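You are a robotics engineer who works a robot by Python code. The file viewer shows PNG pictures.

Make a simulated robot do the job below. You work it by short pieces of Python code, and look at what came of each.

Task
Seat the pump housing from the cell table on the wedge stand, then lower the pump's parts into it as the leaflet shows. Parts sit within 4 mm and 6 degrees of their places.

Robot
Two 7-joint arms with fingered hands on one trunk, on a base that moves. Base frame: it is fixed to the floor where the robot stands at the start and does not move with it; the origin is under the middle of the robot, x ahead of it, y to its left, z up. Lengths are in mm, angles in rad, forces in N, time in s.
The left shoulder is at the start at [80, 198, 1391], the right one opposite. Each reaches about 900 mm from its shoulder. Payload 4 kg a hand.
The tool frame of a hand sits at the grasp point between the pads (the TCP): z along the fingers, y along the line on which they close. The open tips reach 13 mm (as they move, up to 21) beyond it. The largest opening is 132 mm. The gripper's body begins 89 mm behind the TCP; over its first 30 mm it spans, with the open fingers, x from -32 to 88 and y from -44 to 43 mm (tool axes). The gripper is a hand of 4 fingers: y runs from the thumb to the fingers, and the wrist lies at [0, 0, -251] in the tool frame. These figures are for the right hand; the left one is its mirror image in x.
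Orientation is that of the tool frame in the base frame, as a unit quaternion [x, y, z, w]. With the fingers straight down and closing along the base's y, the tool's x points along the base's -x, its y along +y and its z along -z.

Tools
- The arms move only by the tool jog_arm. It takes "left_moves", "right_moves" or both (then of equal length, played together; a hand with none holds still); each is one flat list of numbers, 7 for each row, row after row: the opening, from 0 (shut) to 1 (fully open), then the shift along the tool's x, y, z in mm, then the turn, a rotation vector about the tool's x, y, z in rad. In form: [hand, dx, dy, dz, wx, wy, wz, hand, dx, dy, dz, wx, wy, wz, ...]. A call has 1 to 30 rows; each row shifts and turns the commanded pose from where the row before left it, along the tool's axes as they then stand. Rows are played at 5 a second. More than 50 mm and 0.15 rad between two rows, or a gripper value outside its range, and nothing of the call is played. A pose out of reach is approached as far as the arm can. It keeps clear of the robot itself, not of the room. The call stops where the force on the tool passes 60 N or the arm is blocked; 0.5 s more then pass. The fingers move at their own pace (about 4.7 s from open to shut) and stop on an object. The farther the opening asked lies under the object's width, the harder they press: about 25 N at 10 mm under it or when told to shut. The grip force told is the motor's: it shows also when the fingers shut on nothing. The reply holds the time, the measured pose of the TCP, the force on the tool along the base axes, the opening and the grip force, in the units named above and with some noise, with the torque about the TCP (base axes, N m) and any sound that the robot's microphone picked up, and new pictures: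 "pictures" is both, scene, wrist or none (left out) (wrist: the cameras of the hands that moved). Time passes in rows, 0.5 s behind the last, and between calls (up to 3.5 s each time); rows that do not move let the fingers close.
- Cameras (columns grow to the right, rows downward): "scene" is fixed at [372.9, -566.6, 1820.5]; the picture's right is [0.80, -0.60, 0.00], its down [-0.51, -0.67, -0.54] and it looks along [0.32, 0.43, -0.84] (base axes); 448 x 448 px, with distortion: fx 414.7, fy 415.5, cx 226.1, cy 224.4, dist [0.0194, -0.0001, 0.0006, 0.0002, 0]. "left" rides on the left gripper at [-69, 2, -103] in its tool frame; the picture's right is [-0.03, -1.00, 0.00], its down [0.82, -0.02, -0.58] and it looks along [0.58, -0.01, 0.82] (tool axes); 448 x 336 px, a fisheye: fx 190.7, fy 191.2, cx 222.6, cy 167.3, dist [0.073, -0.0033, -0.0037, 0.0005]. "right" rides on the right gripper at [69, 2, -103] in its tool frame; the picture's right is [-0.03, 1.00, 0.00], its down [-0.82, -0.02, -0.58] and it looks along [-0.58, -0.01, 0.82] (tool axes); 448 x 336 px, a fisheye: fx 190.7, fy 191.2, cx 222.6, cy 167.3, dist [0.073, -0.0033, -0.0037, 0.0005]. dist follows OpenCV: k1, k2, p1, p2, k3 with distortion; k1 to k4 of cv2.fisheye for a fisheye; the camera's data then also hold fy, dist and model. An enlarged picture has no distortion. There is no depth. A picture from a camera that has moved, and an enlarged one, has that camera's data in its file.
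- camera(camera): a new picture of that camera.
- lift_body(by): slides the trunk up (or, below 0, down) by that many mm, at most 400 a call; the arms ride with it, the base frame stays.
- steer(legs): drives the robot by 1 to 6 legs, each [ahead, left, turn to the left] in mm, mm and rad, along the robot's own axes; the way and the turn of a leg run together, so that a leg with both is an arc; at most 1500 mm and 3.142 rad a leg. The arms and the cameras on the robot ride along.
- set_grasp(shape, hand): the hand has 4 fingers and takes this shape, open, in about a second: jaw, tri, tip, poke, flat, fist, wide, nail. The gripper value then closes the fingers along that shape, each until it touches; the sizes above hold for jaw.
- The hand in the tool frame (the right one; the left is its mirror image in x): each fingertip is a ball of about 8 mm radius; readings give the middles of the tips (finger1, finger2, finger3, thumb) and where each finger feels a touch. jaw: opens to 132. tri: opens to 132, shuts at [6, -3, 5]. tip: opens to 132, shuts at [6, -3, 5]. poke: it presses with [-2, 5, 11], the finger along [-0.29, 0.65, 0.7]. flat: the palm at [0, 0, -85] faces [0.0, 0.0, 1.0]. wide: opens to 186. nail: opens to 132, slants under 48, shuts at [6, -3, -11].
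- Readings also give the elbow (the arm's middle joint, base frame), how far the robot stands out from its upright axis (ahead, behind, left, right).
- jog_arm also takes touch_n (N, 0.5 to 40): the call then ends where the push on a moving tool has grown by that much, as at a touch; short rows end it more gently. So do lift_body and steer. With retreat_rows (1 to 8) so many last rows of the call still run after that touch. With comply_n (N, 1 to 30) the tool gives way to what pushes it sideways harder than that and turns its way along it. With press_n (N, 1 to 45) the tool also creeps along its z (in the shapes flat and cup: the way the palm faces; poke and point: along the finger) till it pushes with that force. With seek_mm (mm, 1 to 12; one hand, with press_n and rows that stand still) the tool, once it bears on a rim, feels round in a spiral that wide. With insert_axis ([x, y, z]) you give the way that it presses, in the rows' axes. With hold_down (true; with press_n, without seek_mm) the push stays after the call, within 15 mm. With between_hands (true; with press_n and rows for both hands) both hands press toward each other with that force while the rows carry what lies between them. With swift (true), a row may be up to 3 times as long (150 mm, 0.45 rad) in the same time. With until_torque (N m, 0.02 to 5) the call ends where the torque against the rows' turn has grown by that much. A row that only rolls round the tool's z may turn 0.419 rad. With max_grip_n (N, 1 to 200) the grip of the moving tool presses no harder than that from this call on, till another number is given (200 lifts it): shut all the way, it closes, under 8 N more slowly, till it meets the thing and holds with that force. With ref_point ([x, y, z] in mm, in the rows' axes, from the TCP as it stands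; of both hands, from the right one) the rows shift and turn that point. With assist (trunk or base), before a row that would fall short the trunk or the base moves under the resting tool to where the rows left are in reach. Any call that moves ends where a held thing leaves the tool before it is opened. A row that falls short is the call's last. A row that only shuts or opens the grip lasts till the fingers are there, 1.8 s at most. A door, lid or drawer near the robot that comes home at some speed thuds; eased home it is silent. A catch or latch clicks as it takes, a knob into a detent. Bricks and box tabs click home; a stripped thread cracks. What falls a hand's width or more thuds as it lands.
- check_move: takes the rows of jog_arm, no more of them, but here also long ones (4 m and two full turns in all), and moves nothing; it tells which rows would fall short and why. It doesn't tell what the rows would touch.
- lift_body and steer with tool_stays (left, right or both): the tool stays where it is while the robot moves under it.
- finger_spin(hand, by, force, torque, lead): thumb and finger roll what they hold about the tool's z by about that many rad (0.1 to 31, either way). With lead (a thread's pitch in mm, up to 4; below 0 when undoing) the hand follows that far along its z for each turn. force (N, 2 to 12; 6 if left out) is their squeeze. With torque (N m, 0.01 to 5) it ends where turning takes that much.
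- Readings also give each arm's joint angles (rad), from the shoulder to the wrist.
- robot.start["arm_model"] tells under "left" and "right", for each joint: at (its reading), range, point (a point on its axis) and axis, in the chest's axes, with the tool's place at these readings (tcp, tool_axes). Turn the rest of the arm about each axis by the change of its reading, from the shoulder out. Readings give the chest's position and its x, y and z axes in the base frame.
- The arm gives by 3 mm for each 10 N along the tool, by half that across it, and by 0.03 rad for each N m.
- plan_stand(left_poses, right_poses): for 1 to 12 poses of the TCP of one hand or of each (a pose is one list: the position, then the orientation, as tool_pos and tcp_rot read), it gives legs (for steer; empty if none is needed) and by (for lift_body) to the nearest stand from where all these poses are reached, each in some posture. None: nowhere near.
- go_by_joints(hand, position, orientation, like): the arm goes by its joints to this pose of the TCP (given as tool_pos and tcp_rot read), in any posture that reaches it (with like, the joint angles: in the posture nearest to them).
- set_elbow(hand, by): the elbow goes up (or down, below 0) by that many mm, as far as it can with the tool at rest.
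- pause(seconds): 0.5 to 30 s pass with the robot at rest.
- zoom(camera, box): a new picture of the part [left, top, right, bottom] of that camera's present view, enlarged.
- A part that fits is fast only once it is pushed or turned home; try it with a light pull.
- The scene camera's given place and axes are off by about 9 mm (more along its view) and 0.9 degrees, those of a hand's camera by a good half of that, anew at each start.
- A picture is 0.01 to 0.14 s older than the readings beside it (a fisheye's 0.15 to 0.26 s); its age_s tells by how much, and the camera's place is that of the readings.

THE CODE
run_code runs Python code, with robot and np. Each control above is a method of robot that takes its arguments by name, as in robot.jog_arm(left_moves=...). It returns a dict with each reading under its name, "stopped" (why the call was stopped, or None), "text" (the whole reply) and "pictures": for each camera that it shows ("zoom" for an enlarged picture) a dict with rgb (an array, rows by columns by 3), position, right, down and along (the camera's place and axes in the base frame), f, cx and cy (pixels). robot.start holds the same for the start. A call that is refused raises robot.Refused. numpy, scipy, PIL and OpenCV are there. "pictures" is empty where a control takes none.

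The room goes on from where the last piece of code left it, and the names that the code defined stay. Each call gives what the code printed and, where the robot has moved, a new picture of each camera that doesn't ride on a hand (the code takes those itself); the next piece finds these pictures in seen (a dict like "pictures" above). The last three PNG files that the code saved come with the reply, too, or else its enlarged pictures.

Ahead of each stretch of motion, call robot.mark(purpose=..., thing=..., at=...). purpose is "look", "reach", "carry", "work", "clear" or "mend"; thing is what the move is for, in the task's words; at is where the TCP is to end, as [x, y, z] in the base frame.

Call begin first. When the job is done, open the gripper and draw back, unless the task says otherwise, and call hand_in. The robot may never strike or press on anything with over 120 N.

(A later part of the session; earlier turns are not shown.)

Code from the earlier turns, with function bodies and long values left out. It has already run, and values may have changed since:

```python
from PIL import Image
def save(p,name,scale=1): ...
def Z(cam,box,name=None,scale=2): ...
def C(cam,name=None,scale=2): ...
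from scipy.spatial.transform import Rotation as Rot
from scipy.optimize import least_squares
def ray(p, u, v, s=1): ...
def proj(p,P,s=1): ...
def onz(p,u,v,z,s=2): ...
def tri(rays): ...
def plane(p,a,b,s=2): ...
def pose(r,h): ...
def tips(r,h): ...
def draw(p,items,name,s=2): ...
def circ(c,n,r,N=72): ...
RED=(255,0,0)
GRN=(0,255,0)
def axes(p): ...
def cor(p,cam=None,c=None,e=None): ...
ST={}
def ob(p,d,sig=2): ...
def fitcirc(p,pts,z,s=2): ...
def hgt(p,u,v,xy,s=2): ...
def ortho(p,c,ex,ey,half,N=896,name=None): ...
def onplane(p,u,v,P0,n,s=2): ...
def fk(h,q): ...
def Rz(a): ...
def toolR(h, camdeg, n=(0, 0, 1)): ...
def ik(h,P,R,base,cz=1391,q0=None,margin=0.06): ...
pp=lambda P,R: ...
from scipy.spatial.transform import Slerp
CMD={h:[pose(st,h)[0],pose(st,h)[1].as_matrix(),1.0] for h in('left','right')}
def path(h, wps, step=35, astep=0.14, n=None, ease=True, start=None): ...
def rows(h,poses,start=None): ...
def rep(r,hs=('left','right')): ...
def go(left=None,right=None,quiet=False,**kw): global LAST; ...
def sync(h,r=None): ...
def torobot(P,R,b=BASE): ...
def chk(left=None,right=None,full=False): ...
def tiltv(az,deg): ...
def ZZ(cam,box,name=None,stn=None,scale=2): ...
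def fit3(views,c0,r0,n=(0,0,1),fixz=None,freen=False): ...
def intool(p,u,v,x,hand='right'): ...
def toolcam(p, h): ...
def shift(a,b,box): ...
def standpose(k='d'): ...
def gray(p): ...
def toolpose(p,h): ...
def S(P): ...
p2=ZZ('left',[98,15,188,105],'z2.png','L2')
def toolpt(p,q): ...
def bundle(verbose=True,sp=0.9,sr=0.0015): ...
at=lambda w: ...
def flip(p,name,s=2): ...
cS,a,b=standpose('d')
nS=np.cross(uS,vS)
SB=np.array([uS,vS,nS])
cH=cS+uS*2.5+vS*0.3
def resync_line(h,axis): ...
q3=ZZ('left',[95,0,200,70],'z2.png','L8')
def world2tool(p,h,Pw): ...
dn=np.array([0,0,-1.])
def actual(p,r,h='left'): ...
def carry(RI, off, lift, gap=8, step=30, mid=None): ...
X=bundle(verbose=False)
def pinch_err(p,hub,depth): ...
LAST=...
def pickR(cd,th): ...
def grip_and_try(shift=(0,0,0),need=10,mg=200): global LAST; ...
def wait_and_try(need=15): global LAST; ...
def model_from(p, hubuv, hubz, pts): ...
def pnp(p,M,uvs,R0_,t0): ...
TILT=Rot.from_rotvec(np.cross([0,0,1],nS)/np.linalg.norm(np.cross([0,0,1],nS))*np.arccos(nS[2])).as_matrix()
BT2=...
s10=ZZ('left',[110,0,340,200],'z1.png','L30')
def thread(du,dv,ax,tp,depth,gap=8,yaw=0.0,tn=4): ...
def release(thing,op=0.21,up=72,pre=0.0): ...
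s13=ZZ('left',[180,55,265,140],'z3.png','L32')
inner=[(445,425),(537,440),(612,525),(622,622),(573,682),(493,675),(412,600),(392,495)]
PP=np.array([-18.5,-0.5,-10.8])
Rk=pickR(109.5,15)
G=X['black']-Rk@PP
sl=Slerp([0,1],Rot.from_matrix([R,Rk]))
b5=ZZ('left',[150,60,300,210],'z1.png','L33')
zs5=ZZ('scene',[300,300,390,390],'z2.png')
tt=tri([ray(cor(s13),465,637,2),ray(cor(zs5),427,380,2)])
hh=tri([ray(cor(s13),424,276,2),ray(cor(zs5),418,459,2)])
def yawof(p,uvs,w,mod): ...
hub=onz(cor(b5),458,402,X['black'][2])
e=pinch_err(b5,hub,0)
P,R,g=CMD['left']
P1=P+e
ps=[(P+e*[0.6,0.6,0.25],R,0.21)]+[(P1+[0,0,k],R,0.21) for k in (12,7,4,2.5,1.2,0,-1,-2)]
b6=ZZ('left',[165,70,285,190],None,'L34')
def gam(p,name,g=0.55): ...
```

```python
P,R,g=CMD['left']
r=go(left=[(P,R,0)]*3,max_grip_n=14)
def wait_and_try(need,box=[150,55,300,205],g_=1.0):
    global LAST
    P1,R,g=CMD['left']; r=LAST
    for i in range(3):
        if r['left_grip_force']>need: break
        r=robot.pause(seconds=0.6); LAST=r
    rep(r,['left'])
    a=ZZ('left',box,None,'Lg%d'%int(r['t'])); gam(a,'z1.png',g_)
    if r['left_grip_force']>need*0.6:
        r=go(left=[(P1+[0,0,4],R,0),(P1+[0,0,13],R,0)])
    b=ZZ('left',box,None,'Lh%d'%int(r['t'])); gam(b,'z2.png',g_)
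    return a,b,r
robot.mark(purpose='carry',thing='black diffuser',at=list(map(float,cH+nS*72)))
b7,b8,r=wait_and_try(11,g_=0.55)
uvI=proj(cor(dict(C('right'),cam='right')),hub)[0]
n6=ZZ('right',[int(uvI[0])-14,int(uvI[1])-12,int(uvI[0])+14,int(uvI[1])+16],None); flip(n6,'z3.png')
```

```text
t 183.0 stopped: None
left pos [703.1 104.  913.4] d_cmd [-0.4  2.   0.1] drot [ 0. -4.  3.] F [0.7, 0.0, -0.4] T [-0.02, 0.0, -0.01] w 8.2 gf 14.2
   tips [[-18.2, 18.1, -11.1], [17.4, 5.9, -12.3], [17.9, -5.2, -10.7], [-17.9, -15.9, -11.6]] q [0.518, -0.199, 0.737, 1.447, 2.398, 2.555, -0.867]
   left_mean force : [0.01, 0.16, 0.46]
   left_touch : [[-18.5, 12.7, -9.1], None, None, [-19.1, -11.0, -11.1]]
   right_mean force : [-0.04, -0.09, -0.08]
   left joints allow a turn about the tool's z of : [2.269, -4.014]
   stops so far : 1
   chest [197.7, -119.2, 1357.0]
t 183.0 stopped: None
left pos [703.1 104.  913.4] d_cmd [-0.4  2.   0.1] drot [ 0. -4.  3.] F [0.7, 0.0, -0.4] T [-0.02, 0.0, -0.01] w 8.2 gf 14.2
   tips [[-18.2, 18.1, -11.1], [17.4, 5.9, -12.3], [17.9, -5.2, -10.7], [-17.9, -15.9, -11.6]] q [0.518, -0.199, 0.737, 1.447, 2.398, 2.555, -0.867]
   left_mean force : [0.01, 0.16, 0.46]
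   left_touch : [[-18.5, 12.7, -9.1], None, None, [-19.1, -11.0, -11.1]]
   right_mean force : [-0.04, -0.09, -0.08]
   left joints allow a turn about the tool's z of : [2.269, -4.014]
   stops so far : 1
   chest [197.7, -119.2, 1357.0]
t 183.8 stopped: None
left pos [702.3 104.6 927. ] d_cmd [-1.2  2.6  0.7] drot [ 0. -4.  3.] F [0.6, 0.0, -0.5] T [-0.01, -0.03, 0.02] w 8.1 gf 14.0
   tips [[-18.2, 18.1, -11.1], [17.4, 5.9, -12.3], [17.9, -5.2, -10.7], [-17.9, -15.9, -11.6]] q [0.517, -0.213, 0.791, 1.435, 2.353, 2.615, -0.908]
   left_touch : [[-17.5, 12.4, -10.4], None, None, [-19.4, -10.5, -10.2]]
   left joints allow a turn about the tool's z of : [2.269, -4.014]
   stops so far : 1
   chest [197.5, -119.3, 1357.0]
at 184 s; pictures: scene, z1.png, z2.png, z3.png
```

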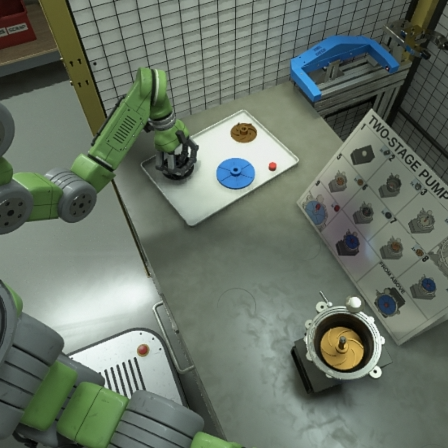

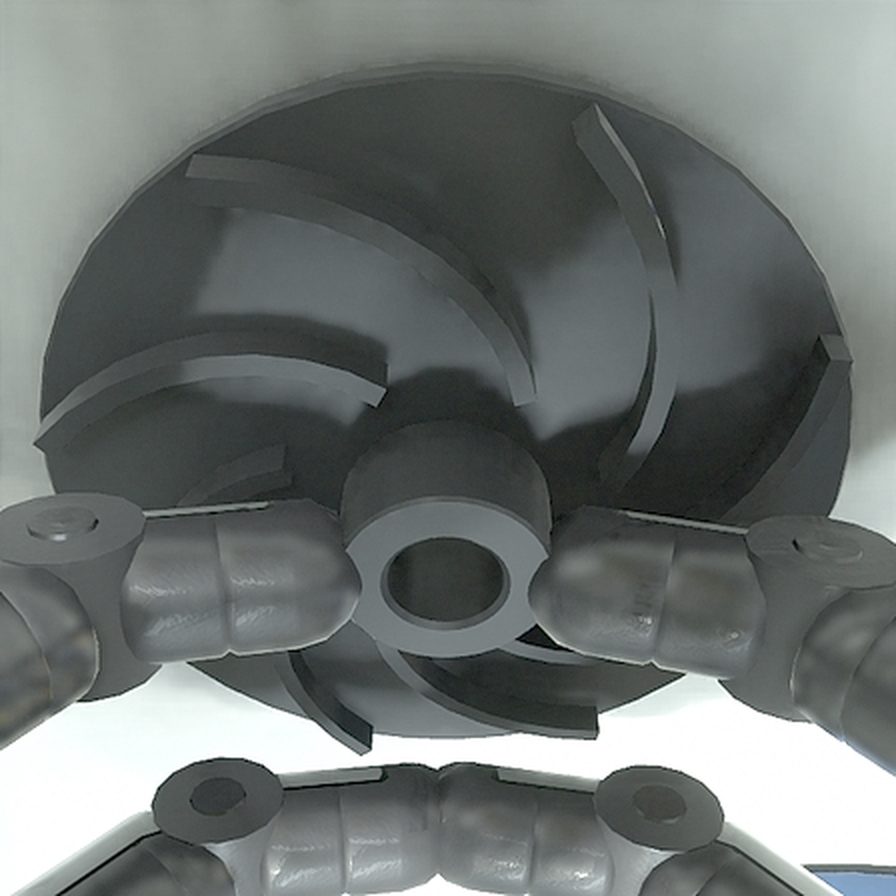

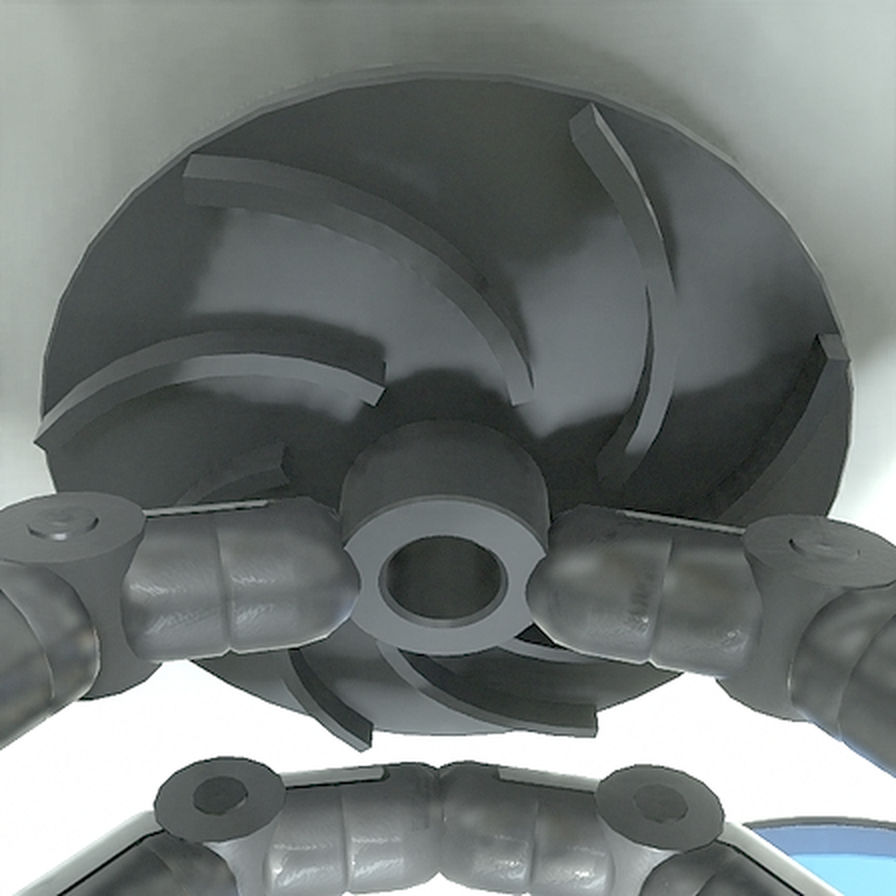

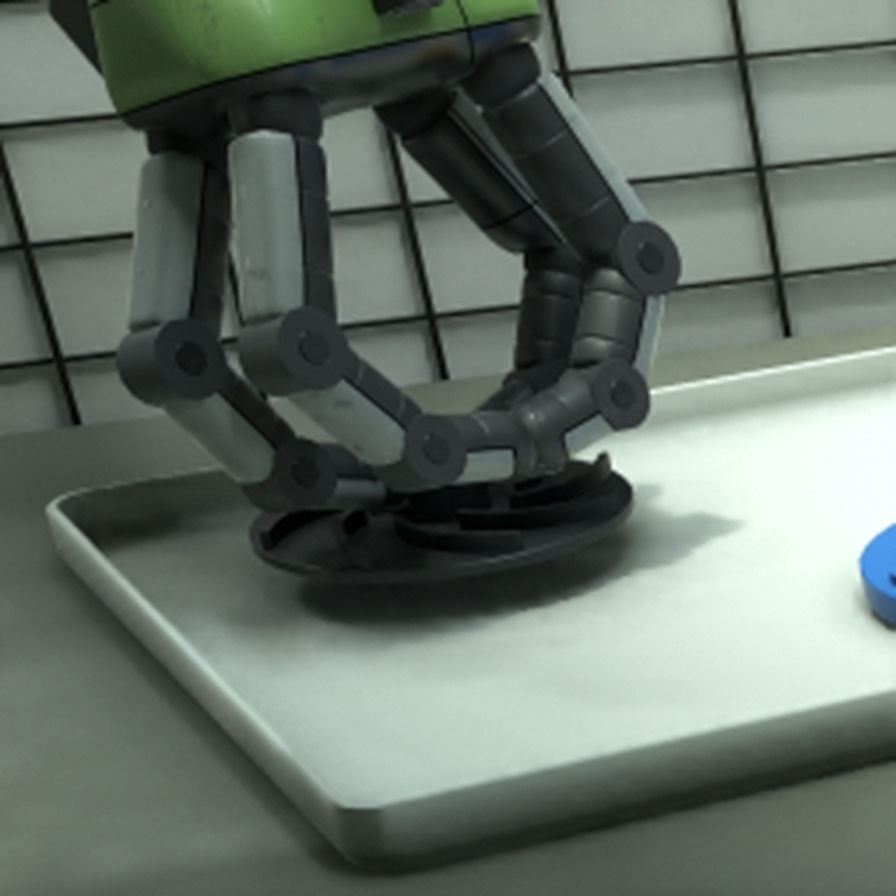

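```python
hz=X['black'][2]
ref=[(391,364),(403,342),(569,372),(675,35),(164,55),(331,817),(636,806)]
c0,Mb=model_from(b6,(464,597),hz,[(u,v,912.4) for u,v in ref]+[(464,597,hz)])
print(np.c_[np.hypot(Mb[:,0],Mb[:,1]),np.degrees(np.arctan2(Mb[:,1],Mb[:,0]))%45].round(1).tolist())
Pt,Rt=toolpose(b6,'left'); Rp0,tp0=Rt.T,Rt.T@(c0-Pt); print(tp0)
UV8=[(378,404),(385,387),(513,405),(570,123),(183,180),(361,751),(598,738),(443,582)]
Rp,tp=pnp(b8,Mb,UV8,Rp0,tp0)
RI=TILT@Rz(np.radians(28))@Rp.T; off=tp+Rp@[0,0,-16.4]
TOP=cS+SB.T@[1.8,1.1,111.1]
ps=carry(RI,off,18,mid=lambda sl:[(np.array([728,-130,1025.]),sl(0.42).as_matrix(),0)]); c_=chk(left=ps); print(len(ps),c_, chk(left=ps[::3]+[(ps[-1][0]-nS*60,RI,0)]))
if c_.startswith('every'):
    r=go(left=ps)
    b9=ZZ('left',[150,55,300,205],None,'L40'); gam(b9,'z1.png'); Pt,Rt=toolpose(b9,'left'); print(S(Pt+Rt@off),S(pose(r,'left')[0]+Rt@off),S(TOP))
    n10=ZZ('right',BT2,None,'R40'); b10=ZZ('left',[110,0,340,200],None,'L40')
    hubw=Pt+Rt@tp; ax=Rt@Rp[:,2]
    draw(cor(n10),[('line',circ(hubw,ax,7.1),GRN),('line',circ(hubw-ax*13.3,ax,45.5),GRN),('line',circ(TOP-nS*11.8,nS,6),RED),('pt',X['lug1s'],RED)],'z2.png')
    draw(cor(b10),[('pt',X['lug0s'],RED),('pt',X['lug1s'],RED),('pt',X['d0'],RED),('line',circ(cH+nS*86,nS,65.3),RED)],'z3.png')
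```

```text
[[18.3, 39.9], [19.9, 35.6], [18.4, 41.5], [42.8, 4.8], [44.3, 2.5], [43.1, 2.9], [43.4, 3.4], [0.0, 0.0]]
[-18.279  -0.736 -11.688]
  pnp t [-18.63   0.72 -12.97] drot deg [ 0.1  0.5 -3.6] rms 3.5
24 every row is in reach every row is in reach
t 189.2 stopped: None
left pos [ 673.3 -514.4 1093.8] d_cmd [-1.4  2.5 -2.8] drot [6. 2. 1.] F [-0.5, -0.4, -0.9] T [-0.01, 0.01, -0.02] w 8.0 gf 14.0
   tips [[-18.2, 18.1, -11.1], [18.1, 5.6, -11.8], [17.9, -5.2, -10.7], [-17.9, -15.9, -11.6]] q [-0.88, 0.862, 0.197, 1.047, 2.178, 2.105, 1.061]
   left_touch : [[-18.0, 12.1, -10.3], None, None, [-18.9, -10.8, -9.9]]
   left joints allow a turn about the tool's z of : [4.189, -1.92]
   stops so far : 1
   chest [197.0, -122.8, 1357.2]
[ -0.18    1.768 118.67 ] [ -0.969   3.056 117.004] [  1.8   1.1 111.1]
at 189 s; pictures: scene, z1.png, z2.png, z3.png
```

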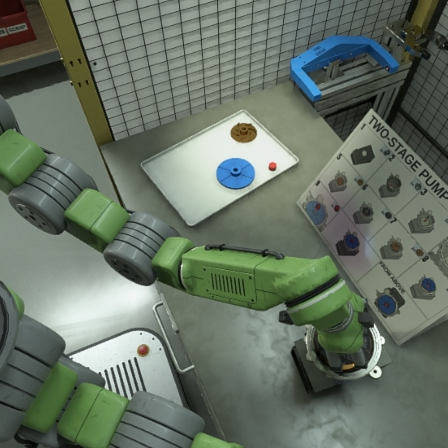

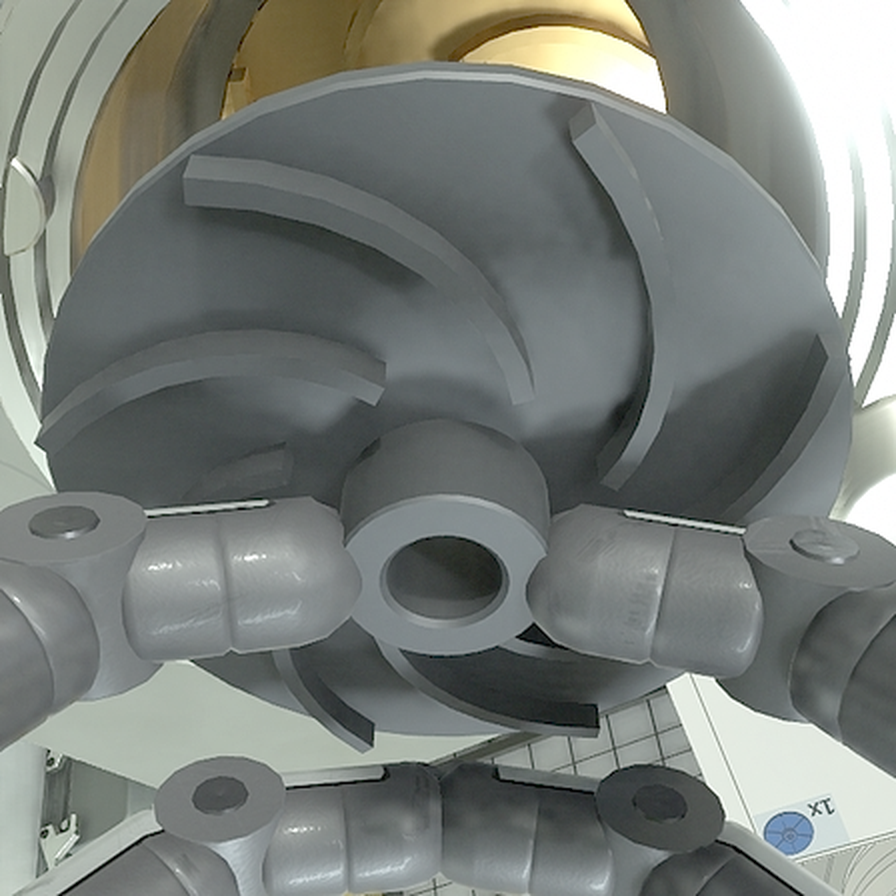

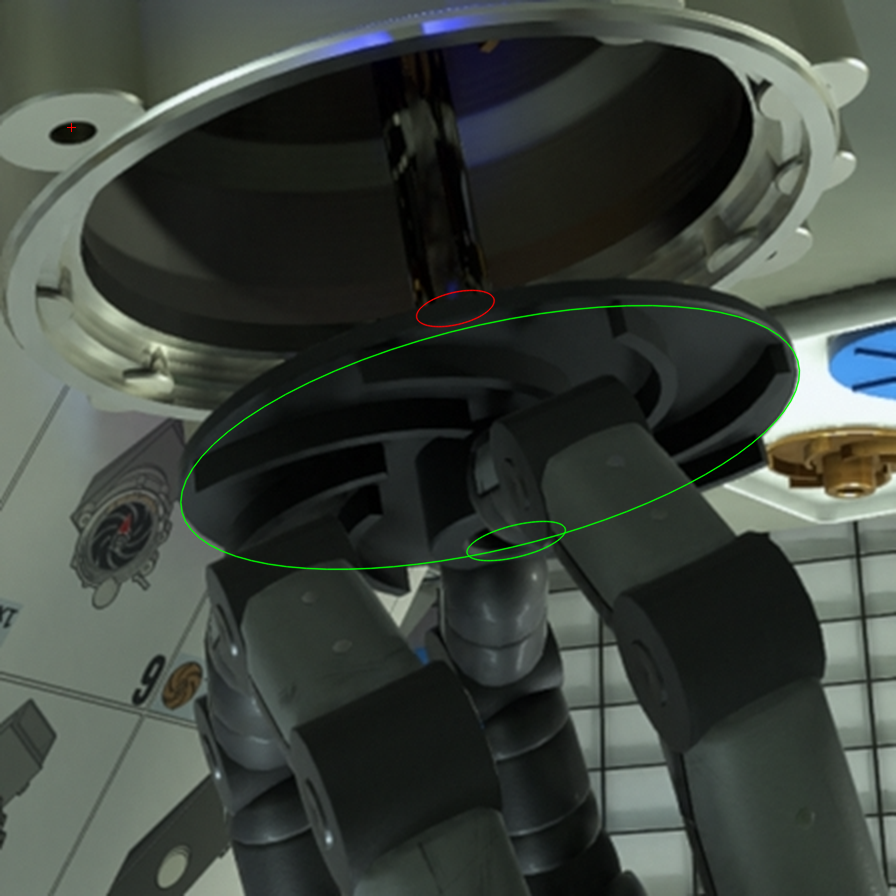

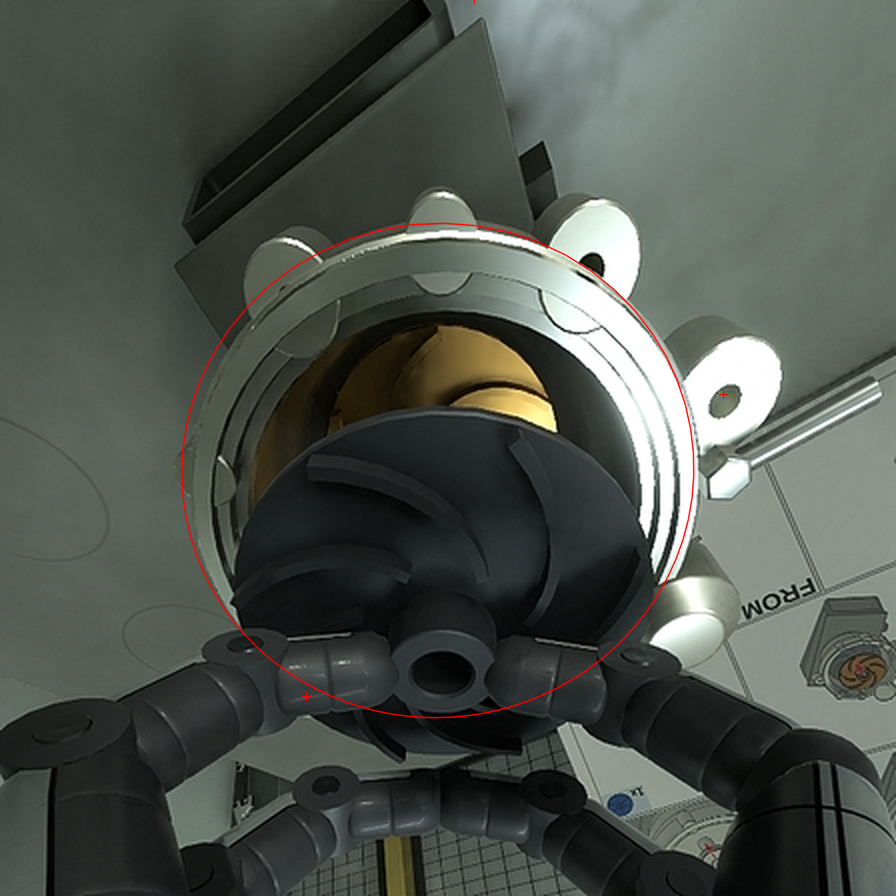

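```python
HC=cS+SB.T@[2.5,0.6,86.0]
def relocate(p,pts,rim,sp=1.5,sr=0.005):
    def f(e):
        q=cor(p,e=e); out=[e[:3]/sp,e[3:]/sr]
        if pts: out.append(((proj(q,np.array([X[k] for k in pts]),2)-np.array(list(pts.values())))/1.5).ravel())
        for u,v in rim:
            o,d=ray(q,u,v,2); Pp=o+d*((HC-o)@nS)/(d@nS); out.append([(np.linalg.norm(Pp-HC)-65.4)/0.5])
        return np.concatenate(out)
    s=least_squares(f,np.zeros(6),x_scale=[1,1,1,.003,.003,.003]); ST[p['st']]=s.x; print(' reloc',s.x[:3].round(1),(s.x[3:]*1000).round(1),'res',s.fun[6:].round(1))
def toolpose2(p,h='left'):
    Pt,Rt=toolpose(p,h); e=ST.get(p['st'],np.zeros(6)); D=Rot.from_rotvec(e[3:]).as_matrix()
    return p['position']+e[:3]+D@(Pt-p['position']),D@Rt
relocate(b10,dict(lug0s=(725,401),d0=(484,17),d3=(174,264)),[(192,470),(700,470),(445,232),(225,610)])
Pt,Rt=toolpose2(b10); hubw=Pt+Rt@tp; ax=Rt@Rp[:,2]; print('hub',S(hubw),'bottom',S(hubw-ax*16.4),'axis',np.degrees(SB@ax)[:2])
relocate(s10,dict(lug0s=(665,313),d0=(381,60),d3=(188,359)),[(218,480),(676,460),(440,240)])
print('check on imp1',S(toolpose2(s10)[0]+toolpose2(s10)[1]@[-17.42,-0.73,1.42]))
```

```text
reloc [-0.7 -0.1  0.2] [ 1.6 11.6 -0.1] res [ 1.3  1.3 -2.  -0.1 -0.5 -0.7 -0.6  0.4  0.4  2.1]
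hub [ -1.563   1.288 134.723] bottom [ -1.826   1.32  118.325] axis [ 0.918 -0.114]
 reloc [-0.4 -0.4  1. ] [-1.   7.8  0.2] res [ 1.1  0.  -1.3  0.1 -0.4 -0.6  0.7  0.6  0.9]
check on imp1 [ -0.174   0.007 139.192]
at 189 s; pictures: none, as the robot has not moved
```

```python
ax=toolpose(b10,'left')[1]@Rp[:,2]
r=thread(2.4,0.3,ax,tp,52,gap=7,tn=3.5)
s11=ZZ('left',[110,0,340,230],'z1.png','L41'); Pt,Rt=toolpose(s11,'left'); print(S(Pt+Rt@tp),S(pose(r,'left')[0]+Rt@tp))
n8=ZZ('right',[155,165,265,275],None,'R41'); flip(n8,'z2.png')
```

```text
t 192.3 stopped: None
left pos [ 686.  -519.9 1045.1] d_cmd [-2.1  1.  -1.4] drot [-4.  5.  1.] F [-2.2, 1.8, 0.2] T [0.01, 0.01, 0.03] w 8.1 gf 14.3
   tips [[-18.7, 17.0, -11.6], [18.1, 5.6, -11.8], [17.9, -5.2, -10.7], [-17.9, -15.9, -11.6]] q [-0.86, 0.862, 0.108, 1.009, 2.299, 1.906, 1.185]
   left_touch : [[-17.9, 12.1, -9.8], None, None, [-19.0, -11.6, -10.3]]
   left joints allow a turn about the tool's z of : [4.363, -1.745]
   stops so far : 1
   chest [196.7, -122.1, 1357.2]
[ 1.928  1.265 81.953] [ 1.605  1.708 82.702]
at 192 s; pictures: scene, z1.png, z2.png
```

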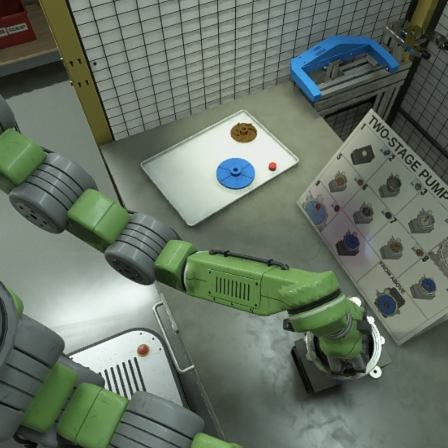

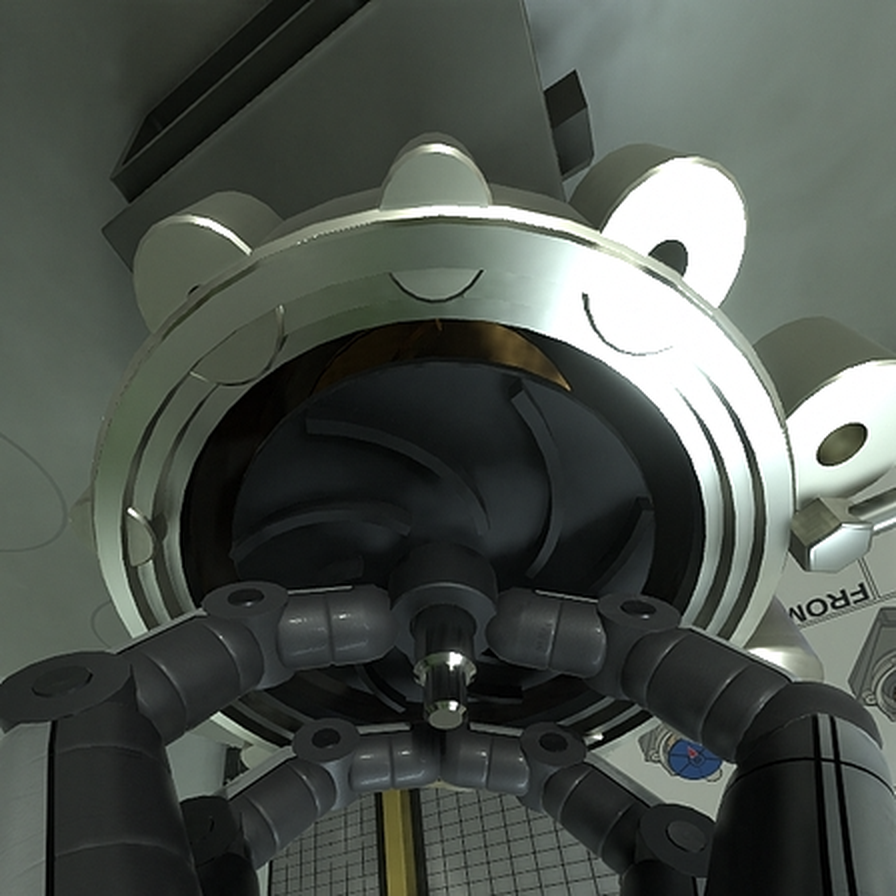

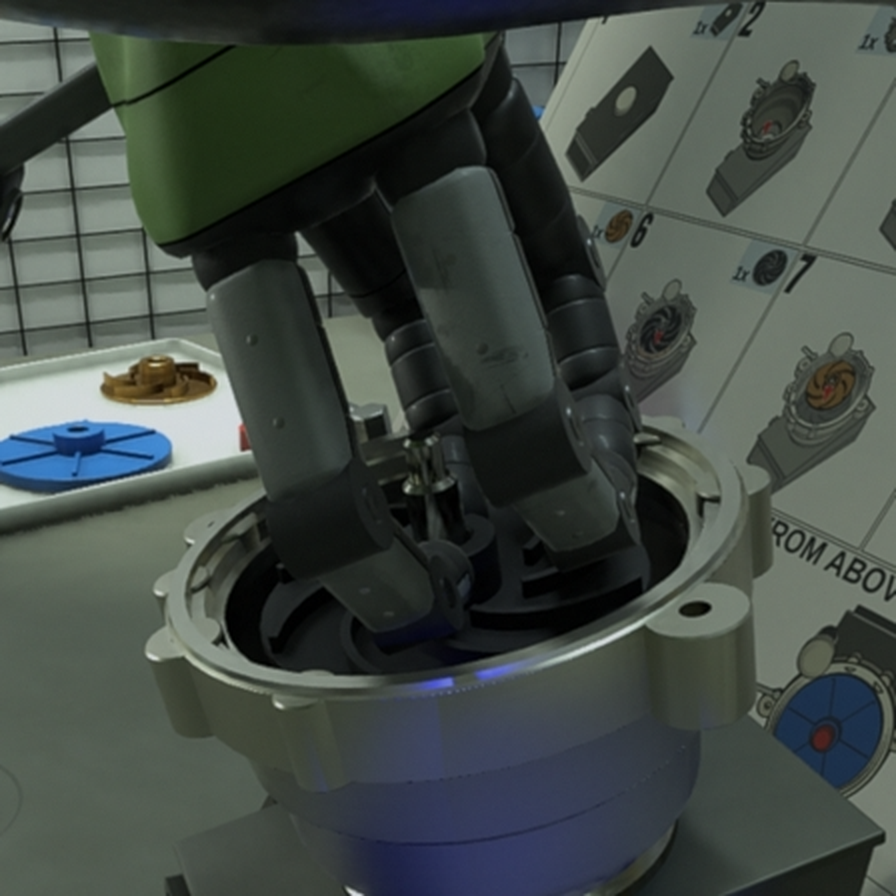

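```python
r=release('black diffuser',op=0.195,up=60)
s13=ZZ('left',[150,20,300,170],None,'L42'); gam(s13,'z1.png')
n8=ZZ('right',[155,165,265,275],None,'R42'); gam(n8,'z2.png')
PP=np.array([-18.5,-0.5,-10.8])
P,R,g=CMD['left']
print([round(float(np.degrees(np.arctan2(*(onz(cor(q3),*uv_,912.9)-X['imp2'])[1::-1]))%60),1) for uv_ in [(76,213),(320,672),(835,500)]])
for cd in (107,167):
    Rk=pickR(cd,15); G=X['imp2']-[0,0,2]-Rk@PP; sl=Slerp([0,1],Rot.from_matrix([R,Rk]))
    ps=path('left',[(P+[45,130,-5],sl(0.15).as_matrix(),0.25),(G+[-10,-25,48],Rk,0.25),(G+[0,0,26],Rk,0.25)],step=38)
    print(cd,len(ps),chk(left=ps+[(G,Rk,0.25)]),'wrist',G+Rk@[0,0,-251],'cam',G+Rk@[-95,0,-115])
```

```text
t 194.4 stopped: None
left pos [ 686.3 -520.2 1045.5] d_cmd [-1.8  0.7 -1. ] drot [-4.  5.  1.] F [-0.3, 0.1, -0.2] T [-0.01, 0.0, 0.04] w 25.8 gf 0.0
   tips [[-18.2, 21.2, -10.4], [18.3, 21.3, -12.2], [18.8, -20.5, -11.4], [-18.1, -20.7, -11.5]] q [-0.86, 0.86, 0.11, 1.011, 2.299, 1.908, 1.183]
   left_mean force : [-0.4, 0.67, 0.03]
   right_mean force : [0.06, 0.3, -0.05]
   left joints allow a turn about the tool's z of : [4.363, -1.745]
   stops so far : 1
   chest [197.2, -122.5, 1357.2]
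t 195.8 stopped: None
left pos [ 674.2 -513.5 1105.8] d_cmd [-1.1  3.3  0.8] drot [-3.  3.  3.] F [0.3, -0.2, -0.7] T [-0.02, -0.01, 0.03] w 25.8 gf 0.0
   tips [[-18.2, 21.2, -10.4], [18.3, 21.3, -12.2], [18.8, -20.5, -11.4], [-18.1, -20.7, -11.5]] q [-0.873, 0.853, 0.223, 1.059, 2.171, 2.129, 1.038]
   left joints allow a turn about the tool's z of : [4.189, -1.92]
   stops so far : 1
   chest [196.9, -122.4, 1357.2]
[14.1, 13.9, 12.3]
107 20 every row is in reach wrist [ 915.581  169.173 1157.071] cam [ 899.044  223.265 1001.117]
167 20 every row is in reach wrist [ 885.735  136.434 1157.071] cam [ 830.621  149.158 1001.117]
at 196 s; pictures: scene, z1.png, z2.png
```

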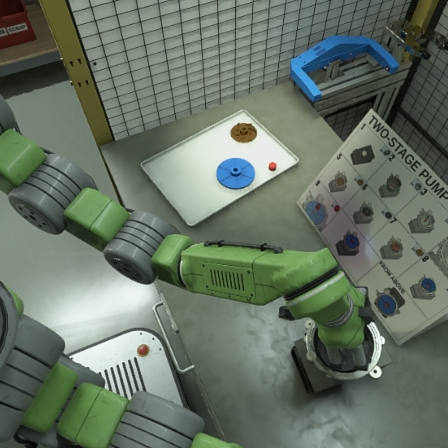

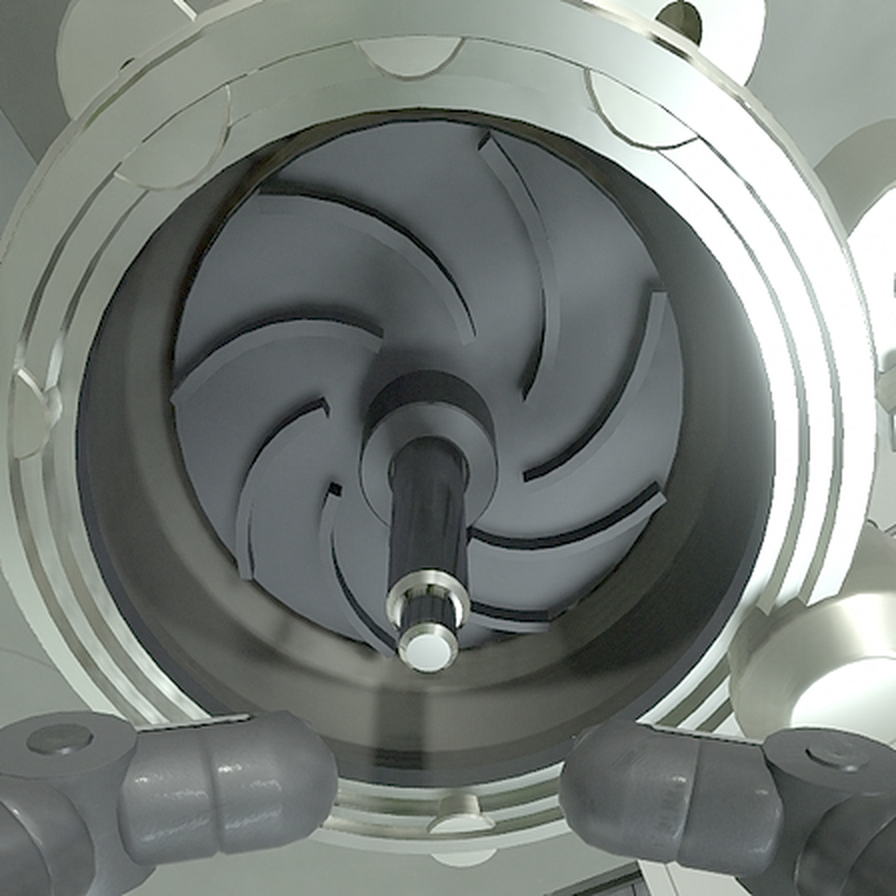

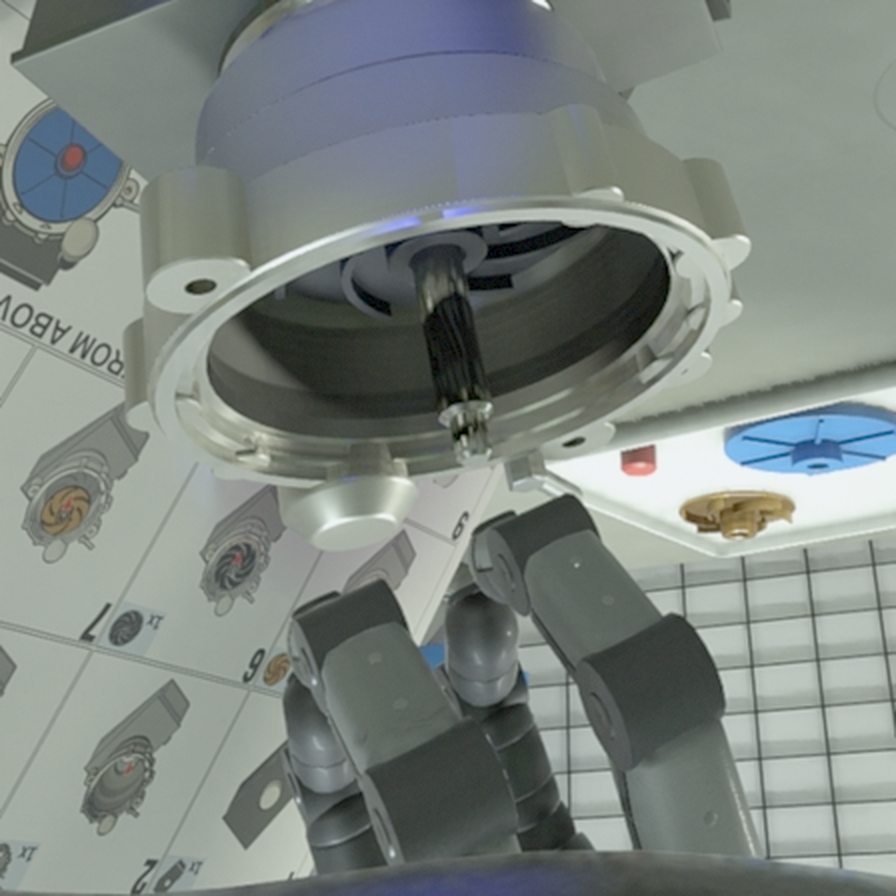

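```python
def wof(p,u,v):
    P_,e_=tri([ray(cor(p),u,v,2),(TOP,nS)]); return round(float(S(P_)[2]),1)
print('top',wof(n8,473,460),'diffuser hub',wof(n8,437,250))
Rk=pickR(118,15); G=X['imp2']-[0,0,2]-Rk@PP; sl=Slerp([0,1],Rot.from_matrix([R,Rk]))
ps=path('left',[(P+[45,130,-5],sl(0.15).as_matrix(),0.25),(G+[-10,-25,48],Rk,0.25),(G+[0,-1.5,27],Rk,0.25)],step=38)
c_=chk(left=ps+[(G,Rk,0.25)]); print(c_)
if c_.startswith('every') and wof(n8,473,460)-wof(n8,437,250)>46:
    robot.mark(purpose='reach',thing='second bronze impeller',at=list(map(float,G)))
    r=go(left=ps)
    i5=ZZ('left',[150,50,300,200],'z1.png','L43'); print(toolpose(i5,'left')[0])
    zs6=ZZ('scene',[300,300,390,390]); gam(zs6,'z2.png',0.7)
```

```text
top 111.3 diffuser hub 59.2
every row is in reach
t 200.9 stopped: None
left pos [938.9 108.4 941.1] d_cmd [ 0.6  1.4 -0.5] drot [ 1. -3.  4.] F [-0.7, -0.8, 0.0] T [0.01, -0.02, -0.01] w 30.9 gf 0.0
   tips [[-17.8, 22.4, -11.0], [18.0, 24.9, -11.2], [18.2, -24.6, -11.4], [-17.8, -24.0, -10.3]] q [0.408, 0.888, 0.101, 0.674, 2.77, 1.923, -0.302]
   left joints allow a turn about the tool's z of : [2.618, -3.316]
   stops so far : 1
   chest [198.4, -118.8, 1360.1]
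[939.851 108.521 941.015]
at 201 s; pictures: scene, z1.png, z2.png
```

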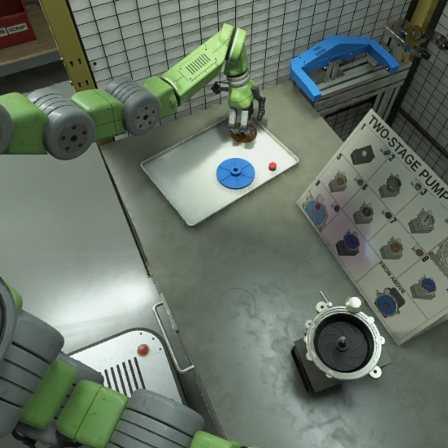

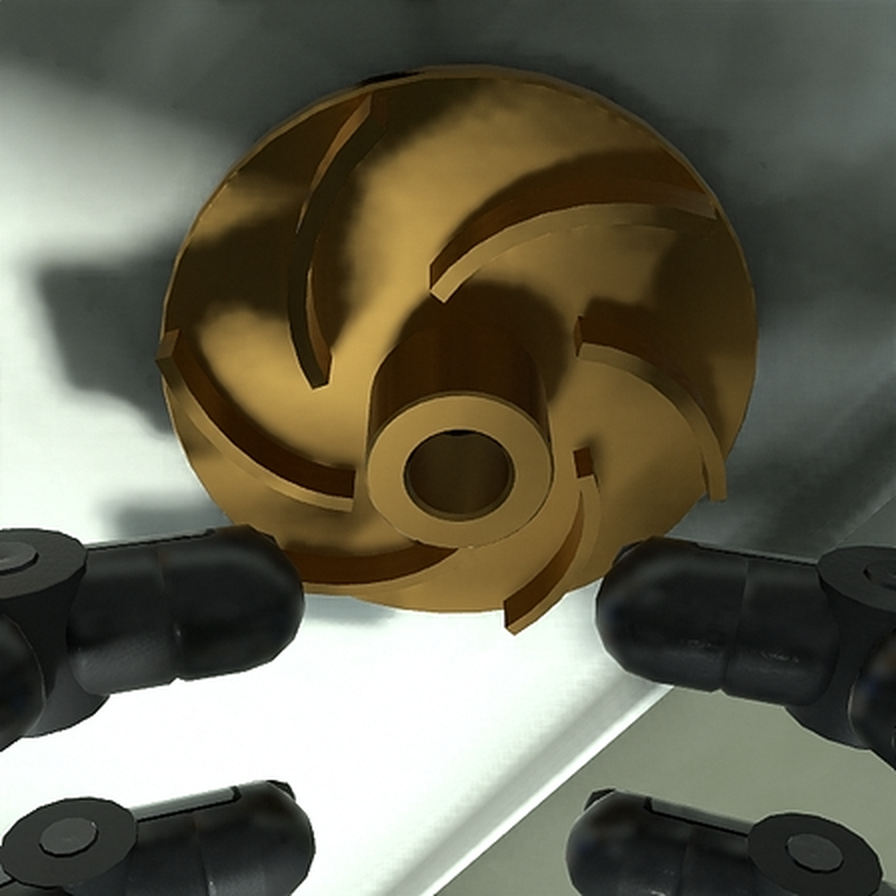

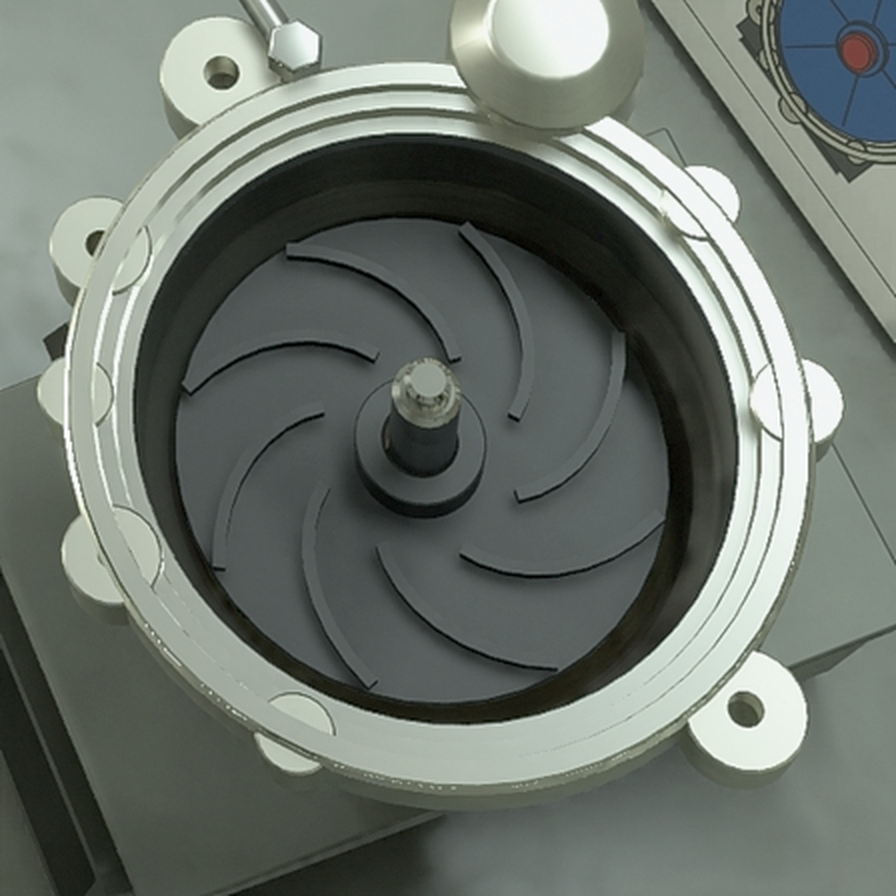

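```python
print('diffuser tips',yawof(zs6,[(464,227),(620,334),(661,516),(556,665),(372,683),(218,566),(186,387),(287,249)],52,45))
hz=X['imp2'][2]; hub=onz(cor(i5),459,475,hz); e=pinch_err(i5,hub,2.3); print(hub,e)
P,R,g=CMD['left']; P1=P+e
ps=[(P+e*[0.6,0.6,0.25],R,0.21)]+[(P1+[0,0,k],R,0.21) for k in (12,7,4,2.5,1.2,0)]
r=go(left=ps,touch_n=3.5)
i6=ZZ('left',[150,55,300,205],'z3.png','L44'); e=pinch_err(i6,hub,2.3); print(e)
if r['stopped']: resync_line('left',dn)
if abs(e[2])<2:
    P,R,g=CMD['left']
    r=go(left=[(P,R,0)]*3,max_grip_n=18,quiet=True)
    robot.mark(purpose='carry',thing='second bronze impeller',at=list(map(float,cH+nS*72)))
    i7,i8,r=wait_and_try(14)
```

```text
diffuser tips [35.2 35.1 35.1 34.6 35.3 35.  35.  35.3]
[931.78  126.141 922.267] [  1.26   -0.821 -26.705]
t 202.9 stopped: None
left pos [938.2 108.6 914. ] d_cmd [-1.3  2.4 -0.9] drot [ 1. -3.  4.] F [0.1, 0.7, 0.4] T [-0.01, -0.01, -0.03] w 27.1 gf 0.2
   tips [[-17.8, 22.3, -11.0], [17.9, 20.8, -11.2], [17.5, -21.8, -10.8], [-18.2, -21.9, -10.9]] q [0.408, 0.929, 0.03, 0.614, 2.829, 1.801, -0.267]
   left_touch : [None, None, None, [-14.9, -20.2, -4.3]]
   left joints allow a turn about the tool's z of : [2.618, -3.142]
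   stops so far : 1
   chest [198.2, -118.8, 1360.2]
[ 1.971 -0.61   0.791]
t 205.0 stopped: None
left pos [938.3 108.4 914.2] d_cmd [-1.2  2.2 -0.7] drot [-1. -2.  4.] F [0.0, 0.4, 2.2] T [0.02, 0.02, -0.02] w 7.2 gf 18.0
   tips [[-18.5, 16.8, -10.8], [18.8, 5.4, -12.7], [18.0, -5.2, -12.3], [-17.7, -15.8, -11.8]] q [0.408, 0.93, 0.03, 0.613, 2.829, 1.801, -0.267]
   left_mean force : [-0.03, 0.23, 0.68]
   left_touch : [[-18.0, 10.8, -8.0], None, None, [-19.0, -10.8, -9.8]]
   right_mean force : [0.02, 0.05, -0.01]
   left joints allow a turn about the tool's z of : [2.618, -3.142]
   stops so far : 1
   chest [198.3, -118.9, 1360.2]
t 205.9 stopped: None
left pos [936.3 108.3 926.8] d_cmd [-3.2  2.1 -1.1] drot [-2. -3.  4.] F [-0.2, -0.1, -2.6] T [-0.08, -0.01, 0.01] w 6.8 gf 17.6
   tips [[-18.1, 17.7, -10.4], [18.8, 5.4, -12.7], [18.0, -5.2, -12.3], [-17.7, -15.8, -11.8]] q [0.408, 0.899, 0.07, 0.653, 2.8, 1.864, -0.284]
   left_touch : [[-18.1, 12.0, -8.7], None, None, [-19.3, -11.1, -10.6]]
   left joints allow a turn about the tool's z of : [2.618, -3.142]
   stops so far : 1
   chest [198.5, -118.8, 1360.1]
at 206 s; pictures: scene, z3.png, z1.png, z2.png
```

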